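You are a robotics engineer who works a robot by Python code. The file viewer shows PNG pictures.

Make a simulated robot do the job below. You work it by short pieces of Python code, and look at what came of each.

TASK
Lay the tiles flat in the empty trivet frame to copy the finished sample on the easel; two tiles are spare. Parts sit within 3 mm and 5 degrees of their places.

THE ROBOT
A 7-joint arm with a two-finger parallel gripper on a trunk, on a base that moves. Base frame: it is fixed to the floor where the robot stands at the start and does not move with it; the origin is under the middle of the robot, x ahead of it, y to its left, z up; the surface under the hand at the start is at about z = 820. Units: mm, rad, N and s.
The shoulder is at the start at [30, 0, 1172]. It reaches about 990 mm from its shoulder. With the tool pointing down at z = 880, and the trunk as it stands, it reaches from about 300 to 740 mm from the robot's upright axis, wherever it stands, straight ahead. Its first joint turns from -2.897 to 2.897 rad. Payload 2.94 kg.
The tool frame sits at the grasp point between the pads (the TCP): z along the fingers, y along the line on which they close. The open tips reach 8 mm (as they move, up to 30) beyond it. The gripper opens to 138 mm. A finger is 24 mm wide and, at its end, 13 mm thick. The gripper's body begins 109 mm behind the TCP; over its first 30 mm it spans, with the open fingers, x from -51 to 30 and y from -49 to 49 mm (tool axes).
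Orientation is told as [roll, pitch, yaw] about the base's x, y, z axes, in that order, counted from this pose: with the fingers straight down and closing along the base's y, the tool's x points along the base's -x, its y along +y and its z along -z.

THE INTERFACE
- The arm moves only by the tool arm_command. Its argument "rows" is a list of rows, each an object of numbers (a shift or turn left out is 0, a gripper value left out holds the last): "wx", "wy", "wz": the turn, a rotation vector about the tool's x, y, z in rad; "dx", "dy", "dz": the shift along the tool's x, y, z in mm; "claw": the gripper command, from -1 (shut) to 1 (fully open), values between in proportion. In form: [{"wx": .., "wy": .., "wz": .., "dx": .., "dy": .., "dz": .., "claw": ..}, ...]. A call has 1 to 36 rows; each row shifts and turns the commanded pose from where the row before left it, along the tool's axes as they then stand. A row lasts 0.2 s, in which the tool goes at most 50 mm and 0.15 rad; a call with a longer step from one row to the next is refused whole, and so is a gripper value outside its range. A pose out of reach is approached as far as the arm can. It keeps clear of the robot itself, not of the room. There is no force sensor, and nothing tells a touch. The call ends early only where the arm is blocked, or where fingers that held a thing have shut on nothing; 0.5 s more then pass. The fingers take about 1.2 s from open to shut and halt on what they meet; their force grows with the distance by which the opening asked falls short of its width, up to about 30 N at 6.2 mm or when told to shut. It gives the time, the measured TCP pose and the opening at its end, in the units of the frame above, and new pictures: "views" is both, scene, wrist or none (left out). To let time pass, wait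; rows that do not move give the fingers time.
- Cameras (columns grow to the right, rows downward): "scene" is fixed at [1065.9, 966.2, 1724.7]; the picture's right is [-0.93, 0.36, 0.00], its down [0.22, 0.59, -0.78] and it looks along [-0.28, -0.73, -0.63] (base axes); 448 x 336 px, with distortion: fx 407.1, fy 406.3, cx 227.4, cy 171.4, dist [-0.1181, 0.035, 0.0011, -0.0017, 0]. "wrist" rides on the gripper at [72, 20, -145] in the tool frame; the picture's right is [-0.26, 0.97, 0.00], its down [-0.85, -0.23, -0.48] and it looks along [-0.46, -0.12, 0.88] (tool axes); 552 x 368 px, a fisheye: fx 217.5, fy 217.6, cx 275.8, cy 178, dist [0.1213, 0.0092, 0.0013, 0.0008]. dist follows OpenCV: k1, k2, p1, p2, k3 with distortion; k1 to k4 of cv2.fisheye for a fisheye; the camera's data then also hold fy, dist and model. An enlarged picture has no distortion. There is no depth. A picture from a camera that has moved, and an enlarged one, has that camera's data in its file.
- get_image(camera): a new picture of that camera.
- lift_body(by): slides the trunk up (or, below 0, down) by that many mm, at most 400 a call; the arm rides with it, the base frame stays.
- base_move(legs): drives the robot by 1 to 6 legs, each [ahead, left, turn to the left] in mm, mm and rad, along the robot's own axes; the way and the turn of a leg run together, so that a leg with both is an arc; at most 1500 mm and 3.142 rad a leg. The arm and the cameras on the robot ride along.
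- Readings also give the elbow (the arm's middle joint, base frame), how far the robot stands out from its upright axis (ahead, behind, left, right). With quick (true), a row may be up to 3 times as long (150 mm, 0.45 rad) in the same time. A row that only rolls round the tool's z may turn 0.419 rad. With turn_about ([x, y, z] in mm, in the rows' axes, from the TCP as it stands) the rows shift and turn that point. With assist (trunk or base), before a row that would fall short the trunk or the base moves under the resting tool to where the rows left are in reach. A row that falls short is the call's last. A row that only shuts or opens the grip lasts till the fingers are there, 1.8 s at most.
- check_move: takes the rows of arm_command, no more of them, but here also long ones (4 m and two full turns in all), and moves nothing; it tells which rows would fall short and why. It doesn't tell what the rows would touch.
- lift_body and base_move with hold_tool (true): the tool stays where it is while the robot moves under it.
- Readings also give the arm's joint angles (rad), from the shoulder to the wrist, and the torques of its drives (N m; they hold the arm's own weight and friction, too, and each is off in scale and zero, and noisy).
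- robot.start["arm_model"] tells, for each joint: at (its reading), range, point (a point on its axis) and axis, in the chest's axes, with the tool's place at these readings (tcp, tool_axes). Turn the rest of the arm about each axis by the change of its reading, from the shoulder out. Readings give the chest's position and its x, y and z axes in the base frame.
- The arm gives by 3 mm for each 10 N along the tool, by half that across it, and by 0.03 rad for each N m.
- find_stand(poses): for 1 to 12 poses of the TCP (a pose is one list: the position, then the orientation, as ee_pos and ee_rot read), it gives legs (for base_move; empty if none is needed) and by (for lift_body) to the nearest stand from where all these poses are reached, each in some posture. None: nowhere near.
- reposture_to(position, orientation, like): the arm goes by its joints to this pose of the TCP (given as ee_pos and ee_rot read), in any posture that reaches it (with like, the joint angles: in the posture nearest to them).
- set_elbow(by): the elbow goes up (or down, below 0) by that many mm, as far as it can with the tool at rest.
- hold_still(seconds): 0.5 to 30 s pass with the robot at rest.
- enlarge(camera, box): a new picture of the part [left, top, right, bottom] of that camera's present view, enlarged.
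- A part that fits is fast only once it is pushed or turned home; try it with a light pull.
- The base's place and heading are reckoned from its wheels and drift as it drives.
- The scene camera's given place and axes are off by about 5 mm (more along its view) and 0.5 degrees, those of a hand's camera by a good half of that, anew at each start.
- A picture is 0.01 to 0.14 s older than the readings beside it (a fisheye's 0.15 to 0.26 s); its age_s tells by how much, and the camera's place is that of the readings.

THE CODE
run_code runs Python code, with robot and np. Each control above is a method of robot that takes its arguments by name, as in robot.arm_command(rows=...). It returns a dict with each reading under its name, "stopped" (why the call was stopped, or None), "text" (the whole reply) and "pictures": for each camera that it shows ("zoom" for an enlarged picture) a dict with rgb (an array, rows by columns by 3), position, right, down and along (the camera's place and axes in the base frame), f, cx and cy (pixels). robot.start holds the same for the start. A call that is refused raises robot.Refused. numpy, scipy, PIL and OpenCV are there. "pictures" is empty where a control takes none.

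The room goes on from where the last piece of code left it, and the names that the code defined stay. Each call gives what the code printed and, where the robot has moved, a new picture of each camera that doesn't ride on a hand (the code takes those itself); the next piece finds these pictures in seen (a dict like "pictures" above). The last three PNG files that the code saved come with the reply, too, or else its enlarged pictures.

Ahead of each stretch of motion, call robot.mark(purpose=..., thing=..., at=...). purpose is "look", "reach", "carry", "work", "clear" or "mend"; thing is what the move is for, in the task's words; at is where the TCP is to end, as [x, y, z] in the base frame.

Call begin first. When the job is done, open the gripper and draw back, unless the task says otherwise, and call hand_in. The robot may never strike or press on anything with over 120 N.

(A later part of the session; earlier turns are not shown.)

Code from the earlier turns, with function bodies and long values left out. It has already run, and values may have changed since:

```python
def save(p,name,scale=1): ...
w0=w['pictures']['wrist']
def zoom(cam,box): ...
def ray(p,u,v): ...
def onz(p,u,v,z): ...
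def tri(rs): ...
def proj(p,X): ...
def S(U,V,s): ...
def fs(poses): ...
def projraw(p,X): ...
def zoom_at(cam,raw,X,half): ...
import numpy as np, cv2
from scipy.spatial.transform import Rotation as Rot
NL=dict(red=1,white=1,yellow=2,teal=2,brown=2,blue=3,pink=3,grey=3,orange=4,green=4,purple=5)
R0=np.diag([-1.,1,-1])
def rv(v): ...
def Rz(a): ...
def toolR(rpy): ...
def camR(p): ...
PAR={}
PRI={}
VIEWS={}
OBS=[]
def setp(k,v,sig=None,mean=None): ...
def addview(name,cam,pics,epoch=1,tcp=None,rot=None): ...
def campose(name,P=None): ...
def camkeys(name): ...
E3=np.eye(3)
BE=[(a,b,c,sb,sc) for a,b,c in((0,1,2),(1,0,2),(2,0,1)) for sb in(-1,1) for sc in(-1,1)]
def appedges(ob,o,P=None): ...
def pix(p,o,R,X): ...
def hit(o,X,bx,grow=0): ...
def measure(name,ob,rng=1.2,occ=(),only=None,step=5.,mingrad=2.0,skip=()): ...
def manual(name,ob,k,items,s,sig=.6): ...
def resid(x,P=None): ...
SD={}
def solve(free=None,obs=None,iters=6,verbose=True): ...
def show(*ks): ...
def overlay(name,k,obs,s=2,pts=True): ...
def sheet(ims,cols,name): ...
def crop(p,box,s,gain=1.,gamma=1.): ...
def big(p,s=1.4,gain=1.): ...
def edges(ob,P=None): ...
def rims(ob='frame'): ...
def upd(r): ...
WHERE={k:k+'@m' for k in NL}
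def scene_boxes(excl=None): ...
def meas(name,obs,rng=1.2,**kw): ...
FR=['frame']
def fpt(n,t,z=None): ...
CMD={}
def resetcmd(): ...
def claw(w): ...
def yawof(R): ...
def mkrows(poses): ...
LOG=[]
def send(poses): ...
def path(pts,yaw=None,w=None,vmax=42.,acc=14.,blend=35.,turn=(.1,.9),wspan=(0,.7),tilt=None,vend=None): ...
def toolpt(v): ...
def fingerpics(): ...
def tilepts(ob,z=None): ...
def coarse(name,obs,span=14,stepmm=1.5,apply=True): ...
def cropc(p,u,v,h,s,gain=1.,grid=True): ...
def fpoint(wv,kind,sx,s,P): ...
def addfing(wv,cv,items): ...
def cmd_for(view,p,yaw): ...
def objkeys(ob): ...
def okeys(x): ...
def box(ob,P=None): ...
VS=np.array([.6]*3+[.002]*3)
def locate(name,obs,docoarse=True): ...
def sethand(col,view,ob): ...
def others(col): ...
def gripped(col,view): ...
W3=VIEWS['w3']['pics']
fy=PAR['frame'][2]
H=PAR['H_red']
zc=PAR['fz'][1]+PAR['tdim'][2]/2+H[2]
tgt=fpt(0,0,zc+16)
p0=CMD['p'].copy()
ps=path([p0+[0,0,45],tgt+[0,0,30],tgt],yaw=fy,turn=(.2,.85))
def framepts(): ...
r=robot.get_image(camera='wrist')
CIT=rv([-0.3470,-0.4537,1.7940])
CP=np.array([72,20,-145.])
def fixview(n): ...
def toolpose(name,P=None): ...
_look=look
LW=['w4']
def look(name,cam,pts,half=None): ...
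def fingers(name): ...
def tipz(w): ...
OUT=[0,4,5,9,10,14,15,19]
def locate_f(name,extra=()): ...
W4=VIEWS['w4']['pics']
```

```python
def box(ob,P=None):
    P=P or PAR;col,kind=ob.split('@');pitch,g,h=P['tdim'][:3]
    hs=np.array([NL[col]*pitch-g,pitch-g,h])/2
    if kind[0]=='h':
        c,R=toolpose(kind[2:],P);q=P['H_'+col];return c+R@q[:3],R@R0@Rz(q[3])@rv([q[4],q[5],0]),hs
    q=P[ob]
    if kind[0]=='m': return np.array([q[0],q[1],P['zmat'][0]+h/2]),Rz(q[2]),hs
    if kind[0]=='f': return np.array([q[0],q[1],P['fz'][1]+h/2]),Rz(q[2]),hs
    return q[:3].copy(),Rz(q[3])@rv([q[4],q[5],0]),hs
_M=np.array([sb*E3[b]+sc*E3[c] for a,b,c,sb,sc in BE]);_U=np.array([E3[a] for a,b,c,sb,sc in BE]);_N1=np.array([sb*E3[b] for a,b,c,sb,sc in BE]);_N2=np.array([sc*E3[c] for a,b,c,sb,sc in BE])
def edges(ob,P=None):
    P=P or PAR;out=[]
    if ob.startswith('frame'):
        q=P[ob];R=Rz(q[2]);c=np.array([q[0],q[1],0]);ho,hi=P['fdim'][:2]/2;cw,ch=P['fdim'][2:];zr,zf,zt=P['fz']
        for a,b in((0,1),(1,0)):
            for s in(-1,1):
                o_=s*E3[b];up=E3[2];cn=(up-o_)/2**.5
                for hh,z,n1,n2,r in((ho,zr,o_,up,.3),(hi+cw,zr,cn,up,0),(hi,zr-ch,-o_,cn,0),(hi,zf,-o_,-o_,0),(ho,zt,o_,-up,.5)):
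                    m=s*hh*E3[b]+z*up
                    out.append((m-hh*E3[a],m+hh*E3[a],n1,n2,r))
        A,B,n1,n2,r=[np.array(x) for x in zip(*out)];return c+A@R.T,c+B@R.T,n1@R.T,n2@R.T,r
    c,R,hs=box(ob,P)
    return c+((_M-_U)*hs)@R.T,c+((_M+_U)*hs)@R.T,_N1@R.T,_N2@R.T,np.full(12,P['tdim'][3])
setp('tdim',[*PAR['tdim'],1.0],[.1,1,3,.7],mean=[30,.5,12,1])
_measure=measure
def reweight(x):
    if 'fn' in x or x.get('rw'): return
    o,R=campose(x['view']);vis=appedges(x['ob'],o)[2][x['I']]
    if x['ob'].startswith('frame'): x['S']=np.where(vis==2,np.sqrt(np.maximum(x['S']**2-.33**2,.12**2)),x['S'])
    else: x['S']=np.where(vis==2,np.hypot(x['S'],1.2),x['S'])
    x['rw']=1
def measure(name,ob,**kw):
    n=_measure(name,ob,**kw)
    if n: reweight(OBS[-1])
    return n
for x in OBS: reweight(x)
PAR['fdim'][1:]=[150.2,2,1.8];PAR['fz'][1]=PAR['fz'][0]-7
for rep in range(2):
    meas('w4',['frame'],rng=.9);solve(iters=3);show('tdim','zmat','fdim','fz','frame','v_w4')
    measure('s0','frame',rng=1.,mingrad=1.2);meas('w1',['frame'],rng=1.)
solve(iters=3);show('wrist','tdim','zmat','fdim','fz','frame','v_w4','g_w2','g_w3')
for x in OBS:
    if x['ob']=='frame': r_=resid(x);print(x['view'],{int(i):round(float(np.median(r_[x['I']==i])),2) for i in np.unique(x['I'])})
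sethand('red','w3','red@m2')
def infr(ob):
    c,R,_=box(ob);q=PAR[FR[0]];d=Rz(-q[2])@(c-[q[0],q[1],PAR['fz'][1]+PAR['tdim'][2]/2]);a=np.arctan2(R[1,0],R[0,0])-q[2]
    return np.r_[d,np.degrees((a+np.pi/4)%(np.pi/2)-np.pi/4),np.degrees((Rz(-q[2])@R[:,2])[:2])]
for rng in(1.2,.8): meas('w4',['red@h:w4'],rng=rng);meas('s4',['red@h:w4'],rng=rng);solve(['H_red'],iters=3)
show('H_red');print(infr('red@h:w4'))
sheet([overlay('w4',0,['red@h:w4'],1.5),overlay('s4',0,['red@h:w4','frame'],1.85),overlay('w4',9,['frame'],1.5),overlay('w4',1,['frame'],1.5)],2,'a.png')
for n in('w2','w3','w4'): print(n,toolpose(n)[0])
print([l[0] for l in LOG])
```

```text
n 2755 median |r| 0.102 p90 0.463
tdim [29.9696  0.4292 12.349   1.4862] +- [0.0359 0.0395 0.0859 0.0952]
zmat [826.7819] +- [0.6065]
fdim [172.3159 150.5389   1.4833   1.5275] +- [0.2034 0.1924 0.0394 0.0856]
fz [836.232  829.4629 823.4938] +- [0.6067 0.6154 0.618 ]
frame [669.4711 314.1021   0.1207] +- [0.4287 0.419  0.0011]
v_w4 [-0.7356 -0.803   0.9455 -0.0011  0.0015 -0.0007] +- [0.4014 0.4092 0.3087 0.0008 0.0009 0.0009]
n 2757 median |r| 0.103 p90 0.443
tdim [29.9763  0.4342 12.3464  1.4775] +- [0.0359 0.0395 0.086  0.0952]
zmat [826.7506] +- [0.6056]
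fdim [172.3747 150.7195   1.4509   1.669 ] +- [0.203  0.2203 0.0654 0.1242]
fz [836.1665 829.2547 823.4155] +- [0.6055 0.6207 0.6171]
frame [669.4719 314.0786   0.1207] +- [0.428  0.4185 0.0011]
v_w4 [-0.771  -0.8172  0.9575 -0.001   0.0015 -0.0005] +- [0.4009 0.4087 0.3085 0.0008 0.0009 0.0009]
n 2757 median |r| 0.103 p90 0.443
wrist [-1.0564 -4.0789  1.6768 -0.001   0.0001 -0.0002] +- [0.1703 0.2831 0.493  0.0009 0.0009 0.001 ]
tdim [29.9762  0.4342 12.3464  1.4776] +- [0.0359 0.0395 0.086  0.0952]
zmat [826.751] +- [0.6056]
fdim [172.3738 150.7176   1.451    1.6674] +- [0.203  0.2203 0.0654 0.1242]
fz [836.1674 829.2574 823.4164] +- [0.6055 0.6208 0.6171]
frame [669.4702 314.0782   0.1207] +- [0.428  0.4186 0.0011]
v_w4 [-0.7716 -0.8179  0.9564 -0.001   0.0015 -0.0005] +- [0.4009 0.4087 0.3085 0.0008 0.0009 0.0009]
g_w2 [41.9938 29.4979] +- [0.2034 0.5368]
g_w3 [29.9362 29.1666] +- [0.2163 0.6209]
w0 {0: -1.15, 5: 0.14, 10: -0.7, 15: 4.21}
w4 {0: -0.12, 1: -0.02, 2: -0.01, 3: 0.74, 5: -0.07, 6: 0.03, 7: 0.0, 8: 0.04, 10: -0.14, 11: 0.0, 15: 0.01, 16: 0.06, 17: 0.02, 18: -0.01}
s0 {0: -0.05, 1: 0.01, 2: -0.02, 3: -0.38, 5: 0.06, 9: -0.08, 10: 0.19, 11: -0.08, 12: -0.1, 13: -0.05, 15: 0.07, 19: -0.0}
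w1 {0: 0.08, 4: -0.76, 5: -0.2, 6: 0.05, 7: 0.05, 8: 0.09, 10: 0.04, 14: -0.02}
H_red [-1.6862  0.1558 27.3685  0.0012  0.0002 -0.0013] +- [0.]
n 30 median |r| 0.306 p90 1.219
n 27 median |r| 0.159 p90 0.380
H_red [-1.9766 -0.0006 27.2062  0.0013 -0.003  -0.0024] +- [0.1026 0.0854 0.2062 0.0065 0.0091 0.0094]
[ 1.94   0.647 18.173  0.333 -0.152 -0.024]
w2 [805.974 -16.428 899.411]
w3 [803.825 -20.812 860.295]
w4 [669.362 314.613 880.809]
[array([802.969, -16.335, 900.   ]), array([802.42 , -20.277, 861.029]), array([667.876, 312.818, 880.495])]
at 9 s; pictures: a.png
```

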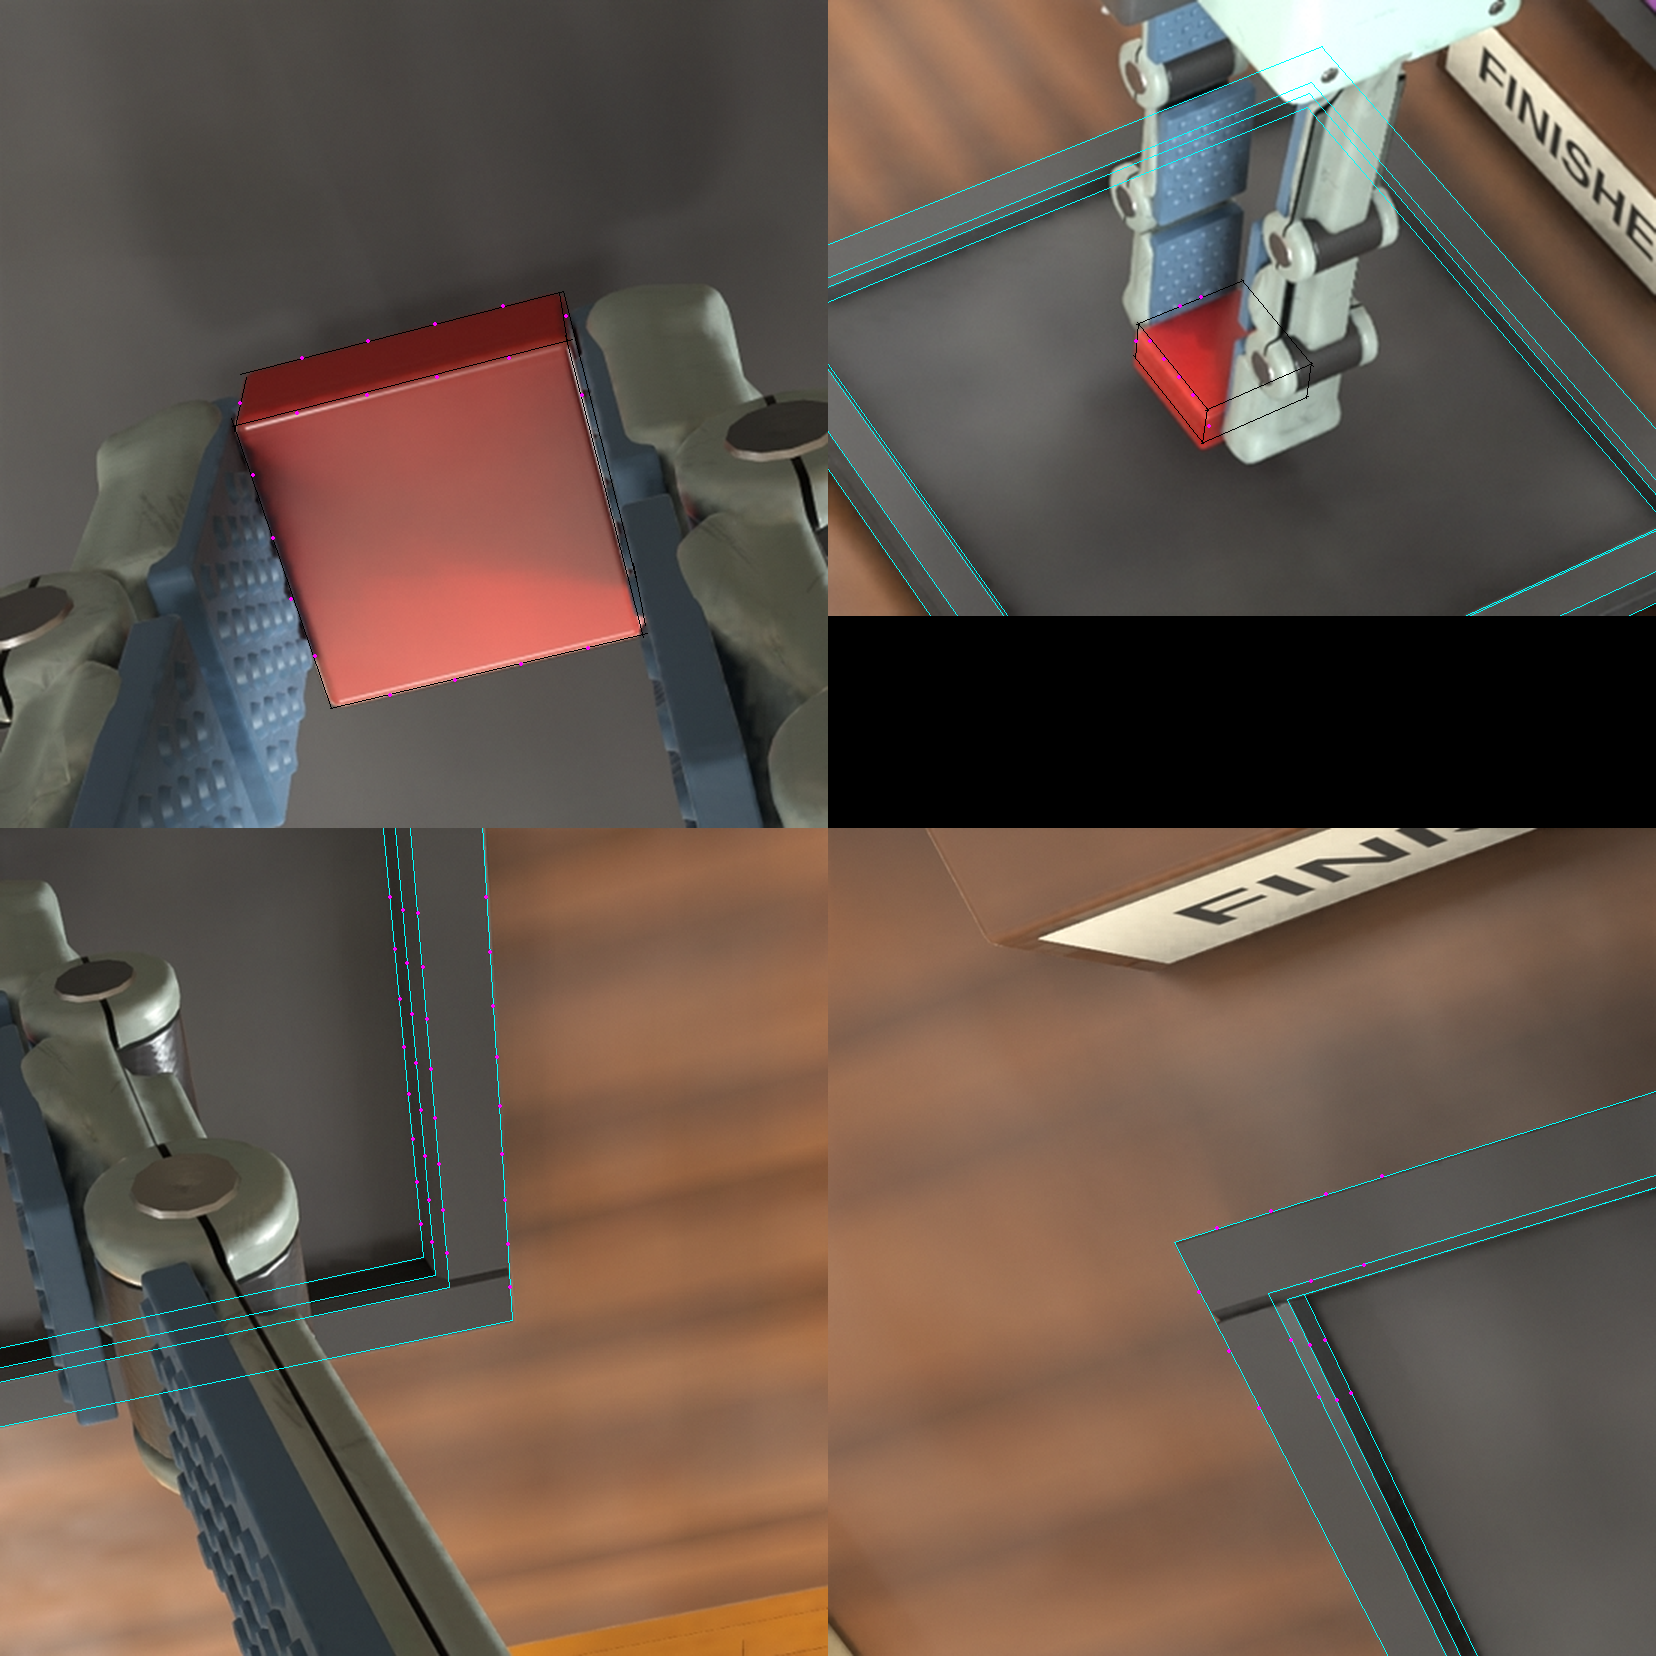

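```python
OBS[:]=[x for x in OBS if not(x['view']=='w0' and x['ob']=='frame') and x['view']!='s4']
r=upd(robot.hold_still(seconds=0.5));print(r['ee_pos'],r['ee_rot'],r['clock'])
near=('grey','pink','blue','purple')
look('w5','wrist',[toolpt([0,0,25])]+[[*x,55] for x in framepts()]+sum([tilepts(k+'@m') for k in near],[]))
look('s5','scene',[toolpt([0,0,25])])
WHERE['red']='red@h:w5'
locate_f('w5',[k+'@m' for k in near]);meas('w5',['frame'],rng=.8);solve(['v_w5'],iters=3)
print(VIEWS['w5']['o'],VIEWS['w4']['o'])
for n in('w4','w5'): print(n,toolpose(n)[0],infr('red@h:'+n))
sheet([overlay('s4',0,['red@h:w4','frame'],4).crop((500,400,1300,1100)),overlay('s5',0,['red@h:w5','frame'],4).crop((500,400,1300,1100))],2,'a.png')
```

```text
[667.7, 314.8, 879.0] [0.002, -0.002, 0.125] 9.5
(array([-0.1, -0.8, -1.5]), np.float64(17.998354288508494))
n 242 median |r| 0.132 p90 0.468
v_w5 [-0.6116 -0.6673 -1.2419 -0.0007  0.0006 -0.0007] +- [0.0367 0.033  0.0527 0.0002 0.0003 0.0001]
n 359 median |r| 0.069 p90 0.332
[ 596.1  325.3 1025.3] [ 596.   325.6 1024.8]
w4 [669.362 314.613 880.809] [ 1.94   0.647 18.173  0.333 -0.152 -0.024]
w5 [669.708 314.436 879.138] [ 2.303  0.444 16.505  0.316 -0.237 -0.057]
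at 10 s; pictures: scene, a.png
```

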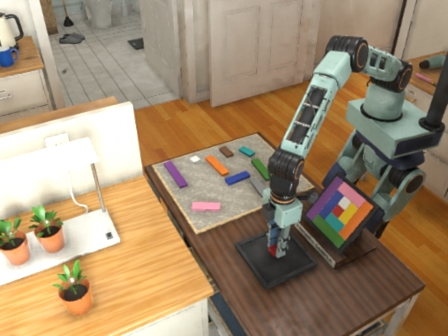

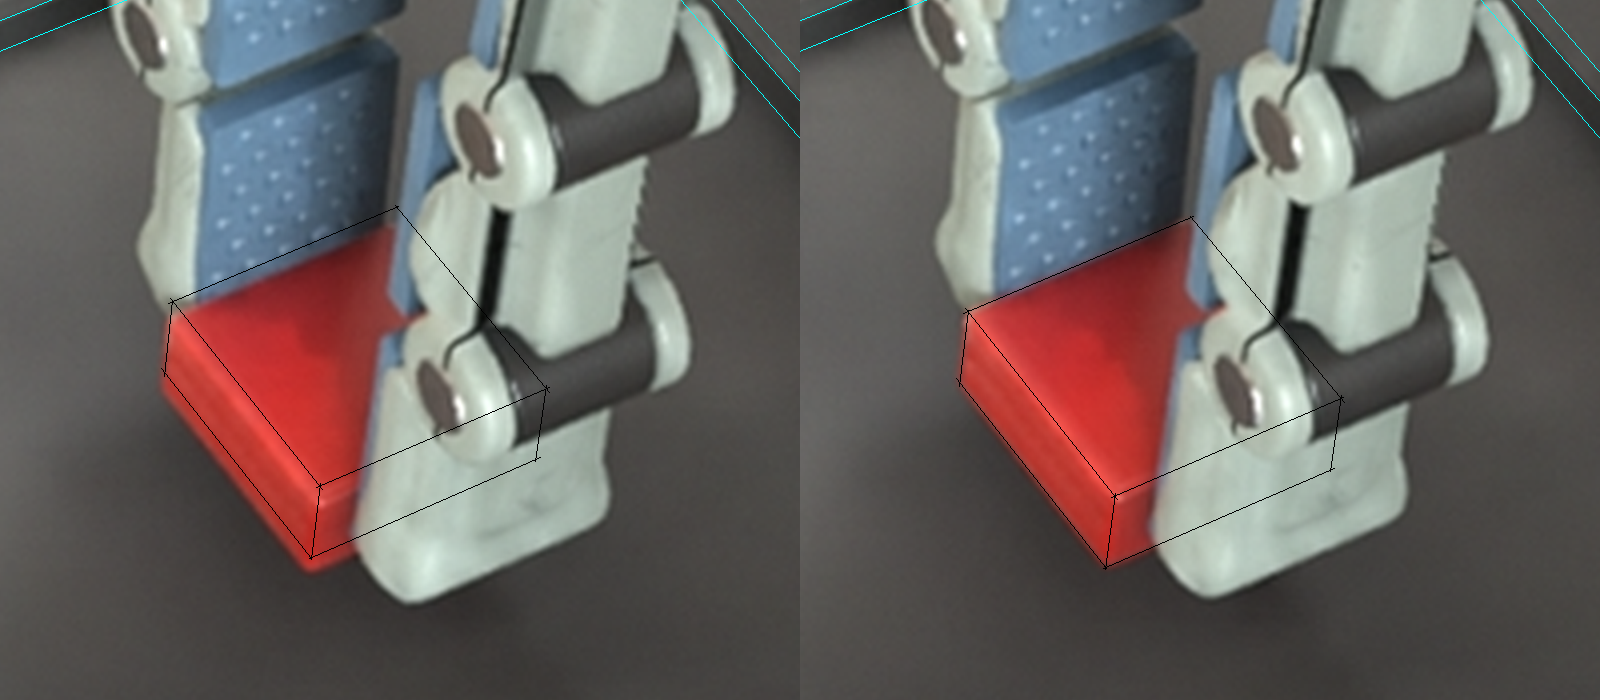

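```python
for k in('v_w1','v_w2','v_w4'): PRI[k]=(np.zeros(6),np.array([1,1,2.5,.002,.002,.002]))
solve(iters=3);show('wrist','tdim','zmat','fdim','fz','frame');print(infr('red@h:w5'))
def held_to(col,view,n,t,z,dyaw=0.,level=0.):
    """commanded pose that puts the held tile's centre at frame coords n,t, z above its seat"""
    ob=col+'@h:'+view;e=infr(ob);cp,cR=VIEWS[view]['cmd'];F=Rz(PAR[FR[0]][2])
    Q=rv(level*np.cross(box(ob)[1][:,2],[0,0,1]))@Rz(np.radians(dyaw-e[3]))
    arm=box(ob)[0]-toolpose(view)[0]
    return cp+F@(np.array([n,t,z])-e[:3])-(Q@arm-arm),Q@cR
def still(ps,n=2): return ps+[(ps[-1][0],ps[-1][1],None)]*n
ps=[(*held_to('red','w5',*x),None) for x in[(1,.2,11),(0,0,4.5),(0,0,1.5),(0,0,.7)]]
r=send(still(ps))
VN=[5]
def look_frame(col=None,rng0=2.,fingers_=False):
    VN[0]+=1;w,s='w%d'%VN[0],'s%d'%VN[0]
    nr=[o for o in WHERE.values() if o.endswith('@m') and o.split('@')[0] in('grey','pink','blue','purple','green','brown')]
    pts=[toolpt([0,0,25])]+[[*x,55] for x in framepts()]+sum([tilepts(k) for k in nr],[])+fingerpics()
    if col and NL[col]>1:
        H=PAR['H_'+col];ax=R0@Rz(H[3])[:,0]
        pts+=[toolpt(H[:3]+ax*d*(NL[col]*15-15)) for d in(-1,1)]
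    look(w,'wrist',pts);look(s,'scene',[toolpt([0,0,25]),[*fpt(0,0),(52,39)]]+[fpt(a,b) for a in(-45,45) for b in(-45,45)])
    if col: WHERE[col]=col+'@h:'+w
    setp('v_'+w,np.zeros(6),[3]*3+[.003]*3)
    coarse(w,[FR[0]]+nr,span=4,stepmm=.7)
    for rng in(2,1.2): meas(w,[FR[0]],rng=rng,only=OUT); meas(w,nr,rng=rng); solve(['v_'+w],iters=3,verbose=False)
    meas(w,[FR[0]],rng=.7);meas(w,nr,rng=1.);solve(['v_'+w],iters=3);PRI['v_'+w]=(np.zeros(6),VS.copy());show('v_'+w)
    for x in OBS:
        if x['view']==w and x['ob']==FR[0]: r_=resid(x);print('frame res',{int(i):round(float(np.median(r_[x['I']==i])),2) for i in np.unique(x['I'])})
    if col:
        for rng in(rng0,1.,.7): meas(w,[WHERE[col]],rng=rng);meas(s,[WHERE[col]],rng=max(rng,1));solve(['H_'+col],obs=[x for x in OBS if x['view'] in(w,s)],iters=3,verbose=rng<1)
        show('H_'+col);print('HELD in frame',infr(WHERE[col]))
    print('true-cmd',toolpose(w)[0]-CMD['p'],Rot.from_matrix(toolpose(w)[1]@CMD['R'].T).as_rotvec().round(4).tolist())
    return w,s
w,s=look_frame('red')
sheet([overlay(w,0,[WHERE['red']],1.3),overlay(s,0,[WHERE['red'],'frame'],2)],2,'a.png')
```

```text
n 3131 median |r| 0.101 p90 0.459
wrist [-1.0319 -4.2106  2.117  -0.0009 -0.0001 -0.0003] +- [0.1634 0.2364 0.4152 0.0008 0.0009 0.001 ]
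tdim [29.9635  0.4289 12.5156  1.6007] +- [0.0397 0.0372 0.0775 0.0874]
zmat [827.1795] +- [0.5441]
fdim [172.2866 150.6964   1.4346   1.7129] +- [0.2262 0.2195 0.0478 0.0977]
fz [836.7545 829.8304 824.0159] +- [0.543  0.5546 0.5549]
frame [669.7621 314.3372   0.1207] +- [0.4238 0.4248 0.0012]
[ 2.133  0.543 16.769  0.336 -0.262 -0.18 ]
rows 6 stopped None t 10.8 pos [666.3, 313.2, 863.7] rot [0.004, 0.0, 0.116] w 29.7 | read-cmd [ 0.48  1.17 -0.73] [ 0.004  0.001 -0.001] chest [89.6, 10.0, 1171.6] tq [0.19, -25.1, 2.22, -7.02, 0.23, 0.09, 0.04]
n 373 median |r| 0.077 p90 0.403
v_w6 [ 0.596   0.5919  0.7533  0.0015 -0.0001  0.0012] +- [0.0214 0.0204 0.0319 0.0001 0.0003 0.0001]
frame res {0: -0.07, 1: 0.04, 2: 0.03, 3: -0.02, 5: -0.07, 6: 0.03, 7: 0.02, 8: 0.04, 10: -0.08, 11: 0.03, 12: -0.03, 15: 0.04, 16: 0.09, 17: 0.03, 18: 0.03}
n 32 median |r| 0.119 p90 0.658
H_red [-2.0401 -0.0338 27.8389  0.0035  0.0006 -0.0012] +- [0.0627 0.0755 0.1275 0.006  0.0084 0.0093]
HELD in frame [ 0.063 -1.885  0.969 -0.043 -0.24  -0.273]
true-cmd [2.132 0.112 0.464] [0.0045, -0.0024, -0.0006]
at 11 s; pictures: scene, a.png
```

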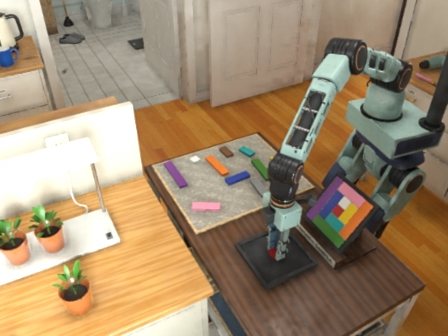

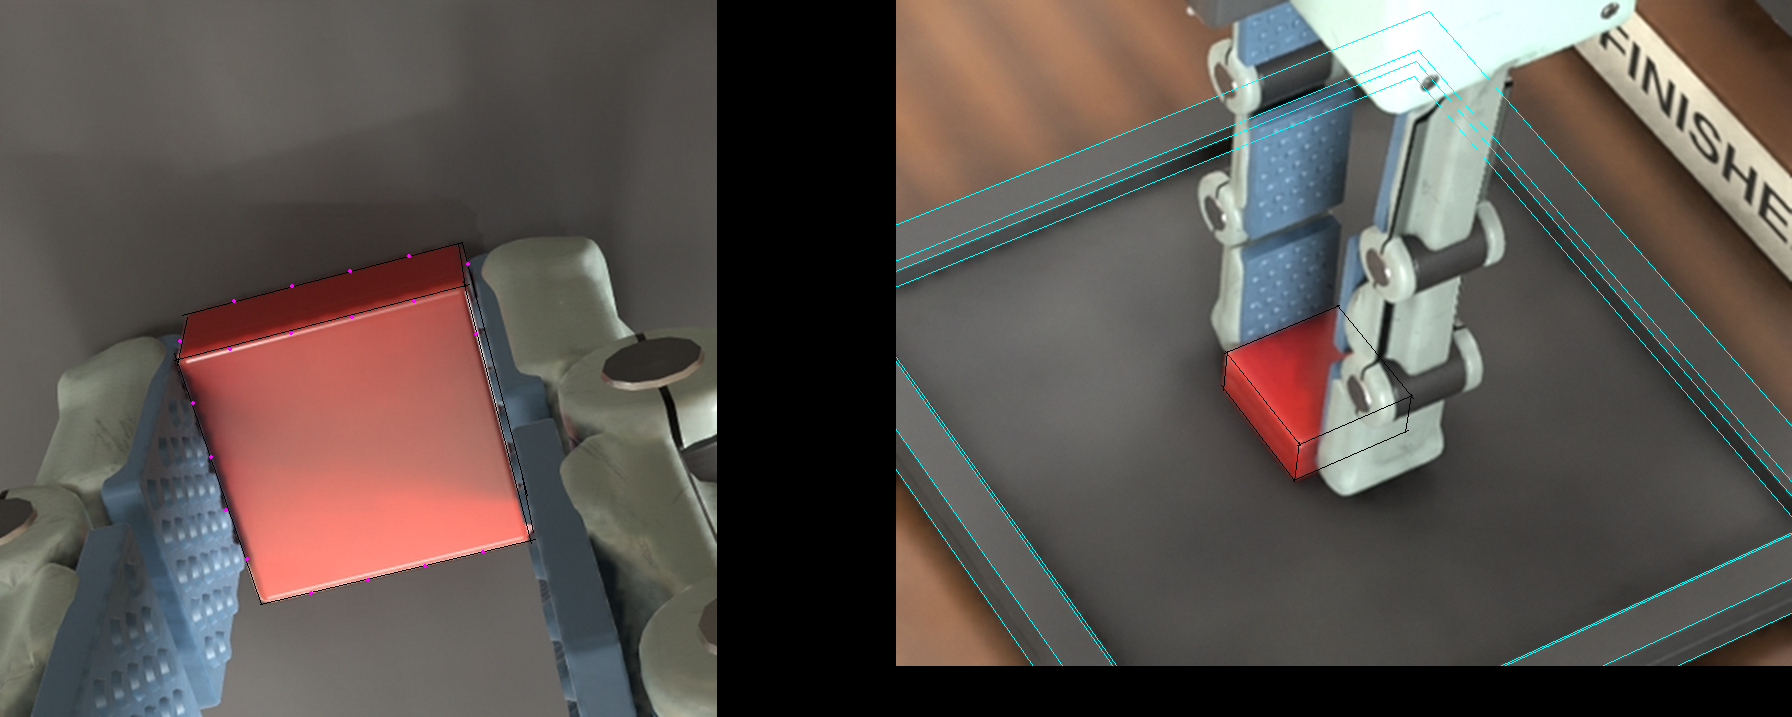

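```python
ps=[(*held_to('red',w,*x),None) for x in[(0,0,.9),(0,0,.3)]]
r=send(still(ps))
w,s=look_frame('red')
for l in LOG: print(l[2]['joint angles'])
```

```text
rows 4 stopped None t 11.7 pos [666.1, 315.2, 863.7] rot [0.004, 0.0, 0.116] w 29.7 | read-cmd [ 0.57  1.3  -0.06] [ 0.004  0.001 -0.002] chest [89.6, 10.0, 1171.6] tq [0.05, -25.46, 2.07, -6.49, 0.17, -0.05, 0.0]
n 374 median |r| 0.077 p90 0.362
v_w7 [ 0.1297  0.9269  0.2974  0.0003 -0.0013  0.0012] +- [0.0218 0.0199 0.0319 0.0001 0.0003 0.0001]
frame res {0: -0.06, 1: 0.05, 2: 0.03, 3: -0.0, 5: -0.08, 6: 0.02, 7: 0.01, 8: 0.02, 10: -0.06, 11: 0.03, 12: -0.02, 15: -0.01, 16: 0.06, 17: -0.01, 18: -0.01}
n 32 median |r| 0.132 p90 0.630
H_red [-2.0306 -0.0116 27.8306  0.004   0.0017 -0.0012] +- [0.0625 0.0753 0.1274 0.0059 0.0084 0.0093]
HELD in frame [ 0.021  0.291  0.858  0.002 -0.183 -0.313]
true-cmd [2.155 0.398 1.015] [0.004, -0.0015, -0.0011]
[0.093, 1.213, 0.15, 0.737, -0.15, 1.201, 0.185]
[0.098, 1.264, 0.147, 0.745, -0.152, 1.141, 0.173]
[-0.389, 1.033, 0.213, 1.18, -0.222, 0.948, 0.504]
[-0.389, 1.049, 0.206, 1.194, -0.222, 0.916, 0.511]
[-0.393, 1.052, 0.206, 1.189, -0.222, 0.92, 0.515]
at 12 s; pictures: scene, 243_zoom.png, 244_zoom.png, 245_zoom.png
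```

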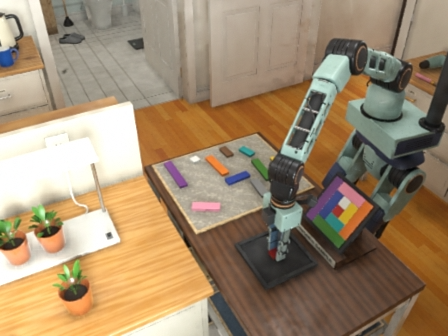

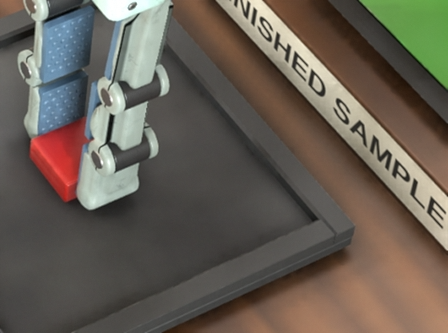

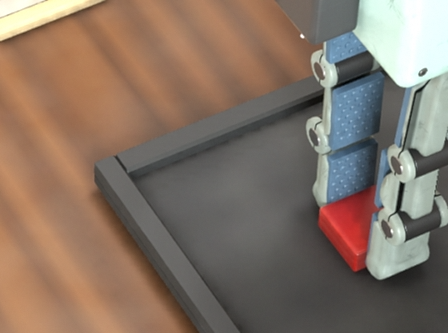

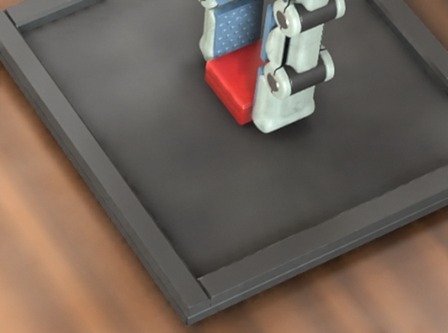

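```python
def tipz(w): return 29.6-21.6*(max(w-35,0)/103)**2.15
OFF=np.array([1.8,-.2,0.])
def mk(purpose,thing,at): robot.mark(purpose=purpose,thing=thing,at=[round(float(x),1) for x in at])
def placed(col,w,n=None,t=None):
    c,R,_=box(col+'@h:'+w);ob=col+'@f';setp(ob,[c[0],c[1],np.arctan2(R[1,0],R[0,0])],[3,3,.1]);WHERE[col]=ob
    if n is not None: PAR[ob][:2]=fpt(n,t)[:2]
def grasp_target(col,depth,wgrip):
    q=PAR[col+'@m'];return np.array([q[0],q[1],PAR['zmat'][0]+PAR['tdim'][2]-depth+tipz(wgrip)])-OFF
def look_mat(col):
    VN[0]+=1;w,s='w%d'%VN[0],'s%d'%VN[0]
    look(w,'wrist',fingerpics()+tilepts(col+'@m')+sum([tilepts(k) for k in others(col)],[])+[[*x,45] for x in framepts()[::2]])
    look(s,'scene',[toolpt([0,0,20])]+fingerpics());return w,s
p,R=held_to('red',w,0,.2,-.2)
r=send([(p,R,None),(p,R,42.)]);placed('red',w)
g=grasp_target('white',7.5,30)
ps=path([p+[0,0,45],g+[0,0,50],g],yaw=PAR['white@m'][2],turn=(.2,.8),vend=9,tilt=(0,0))
print(robot.check_move(rows=mkrows(ps))['text'])
mk('reach','white tile',g)
r=send(ps+[(ps[-1][0],ps[-1][1],None),(ps[-1][0],ps[-1][1],25.)])
w,s=look_mat('white');gripped('white',w);print('true-cmd',toolpose(w)[0]-CMD['p'])
def scene_check(cols,rng=1.5):
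    VN[0]+=1;s='s%d'%VN[0]
    look(s,'scene',[[*fpt(0,0),(52,39)],fpt(0,0)]+[fpt(a,b) for a in(-45,45) for b in(-45,45)])
    return s
sf=scene_check(['red'])
for rng in(1.5,1.): meas(sf,['red@f'],rng=rng);solve(['red@f'],iters=3)
print(infr('red@f'))
sheet([overlay(w,2,[WHERE['white']],1.3),overlay(sf,1,['red@f','frame'],2)],2,'a.png')
```

```text
rows 2 stopped None t 12.4 pos [667.4, 314.3, 862.5] rot [0.004, 0.0, 0.116] w 41.8 | read-cmd [ 1.88  0.5  -0.2 ] [ 0.004  0.001 -0.002] chest [89.6, 9.9, 1171.6] tq [0.75, -25.13, 2.59, -6.52, 0.21, -0.11, 0.01]
every row is in reach
rows 20 stopped None t 17.4 pos [749.3, -188.9, 860.0] rot [0.0, -0.004, 0.332] w 30.0 | read-cmd [ 0.27  0.52 -1.8 ] [ 0.001 -0.004 -0.001] chest [89.6, 9.9, 1171.7] tq [0.36, -25.73, 2.11, -7.22, 0.26, 0.01, -0.04]
n 214 median |r| 0.202 p90 0.432
v_w8 [ 0.858   1.7906  0.5924 -0.0021 -0.0004 -0.0013] +- [0.0426 0.0449 0.0697 0.0004 0.0003 0.0002]
n 22 median |r| 0.117 p90 0.547
moved by grip [-0.385  0.626 -0.012]
H_white [ 0.0135 -0.5059 28.1746 -0.0115  0.0015  0.0056] +- [0.]
true-cmd [ 1.099  0.9   -0.184]
n 27 median |r| 0.131 p90 0.728
n 27 median |r| 0.128 p90 0.734
[-0.003  0.467  0.    -0.056  0.     0.   ]
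at 17 s; pictures: scene, a.png
```

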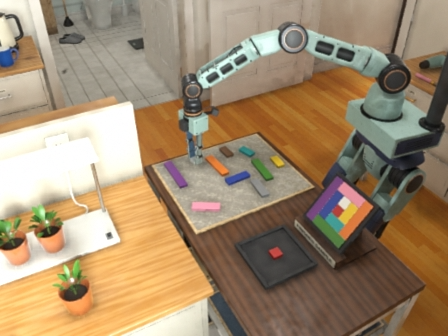

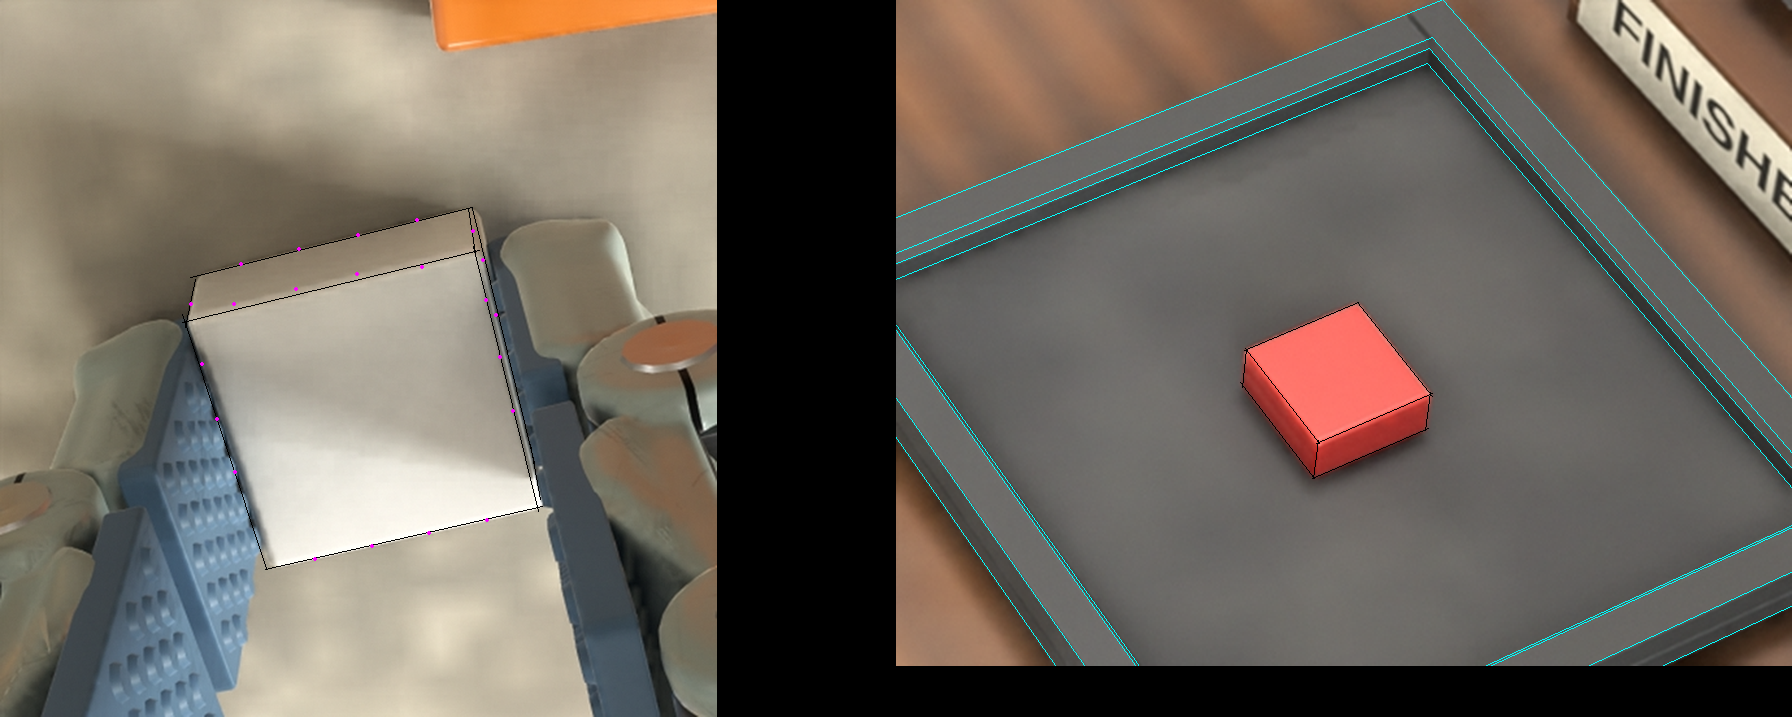

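```python
def carry(col,n,t,z,yaw,final,lift=45,over=40,check=True):
    H=PAR['H_'+col];yaw=yaw+PAR[FR[0]][2]-((H[3]+np.pi/4)%(np.pi/2)-np.pi/4);R=Rz(yaw)@R0
    zc=PAR['fz'][1]+PAR['tdim'][2]/2
    tg=fpt(n,t,zc+z)-R@H[:3]-OFFP;fin=fpt(*final,zc)-R@H[:3]-OFFP
    ps=still(path([CMD['p']+[0,0,lift],tg+[0,0,over],tg],yaw=yaw,turn=(.15,.8),vend=9))
    txt=robot.check_move(rows=mkrows(ps))['text'];print(txt);assert 'every row' in txt
    mk('carry',col+' tile',fin);return send(ps)
OFFP=np.array([2.,1.,-.3])
def frame_tiles(w,s,rng0=1.5):
    obs=[o for o in WHERE.values() if '@f' in o]
    for rng in(rng0,1.,.7):
        if w: meas(w,obs,rng=rng)
        meas(s,obs,rng=max(rng,.9));solve(obs,obs=[x for x in OBS if x['view'] in(w,s)],iters=3,verbose=rng<1)
    for o in obs: print(o,infr(o)[[0,1,3]],'+-',SD[o][:2].round(2))
r=carry('white',-36,0,3.5,0,(-30,0))
w,s=look_frame('white');frame_tiles(w,s)
sheet([overlay(w,5,[WHERE['white'],'red@f'],1.3),overlay(s,0,[WHERE['white'],'red@f','frame'],2)],2,'a.png')
sheet([big(VIEWS[w]['pics'][k],1.4) for k in(10,11,12,13,14,15)],3,'b.png')
```

```text
every row is in reach
rows 20 stopped None t 21.5 pos [632.3, 309.5, 868.0] rot [0.0, 0.0, 0.129] w 30.0 | read-cmd [ 0.33 -0.01 -0.06] [ 0.     0.    -0.003] chest [89.6, 9.9, 1172.4] tq [0.64, -24.17, 1.92, -6.4, 0.19, 0.05, -0.06]
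n 385 median |r| 0.094 p90 0.406
v_w10 [ 1.11    0.2494  0.7517 -0.0022  0.0021 -0.0012] +- [0.021  0.0237 0.0354 0.0001 0.0002 0.0001]
frame res {0: -0.09, 1: 0.02, 2: 0.01, 3: -0.03, 5: 0.03, 6: 0.02, 7: 0.01, 8: 0.02, 10: 0.01, 11: -0.07, 12: -0.17, 14: 0.1, 15: 0.02, 16: 0.06, 17: -0.02, 18: 0.01}
n 34 median |r| 0.177 p90 0.579
H_white [ 0.321  -0.031  27.6056 -0.0023  0.0014  0.0054] +- [0.0624 0.0772 0.127  0.0062 0.0084 0.0093]
HELD in frame [-36.185  -0.194   4.888   0.461   0.216  -0.138]
true-cmd [2.166 0.319 0.519] [0.0013, -0.0015, -0.0012]
n 43 median |r| 0.281 p90 0.722
red@f [ 0.084  0.227 -0.069] +- [0.07 0.06]
at 22 s; pictures: scene, a.png
```

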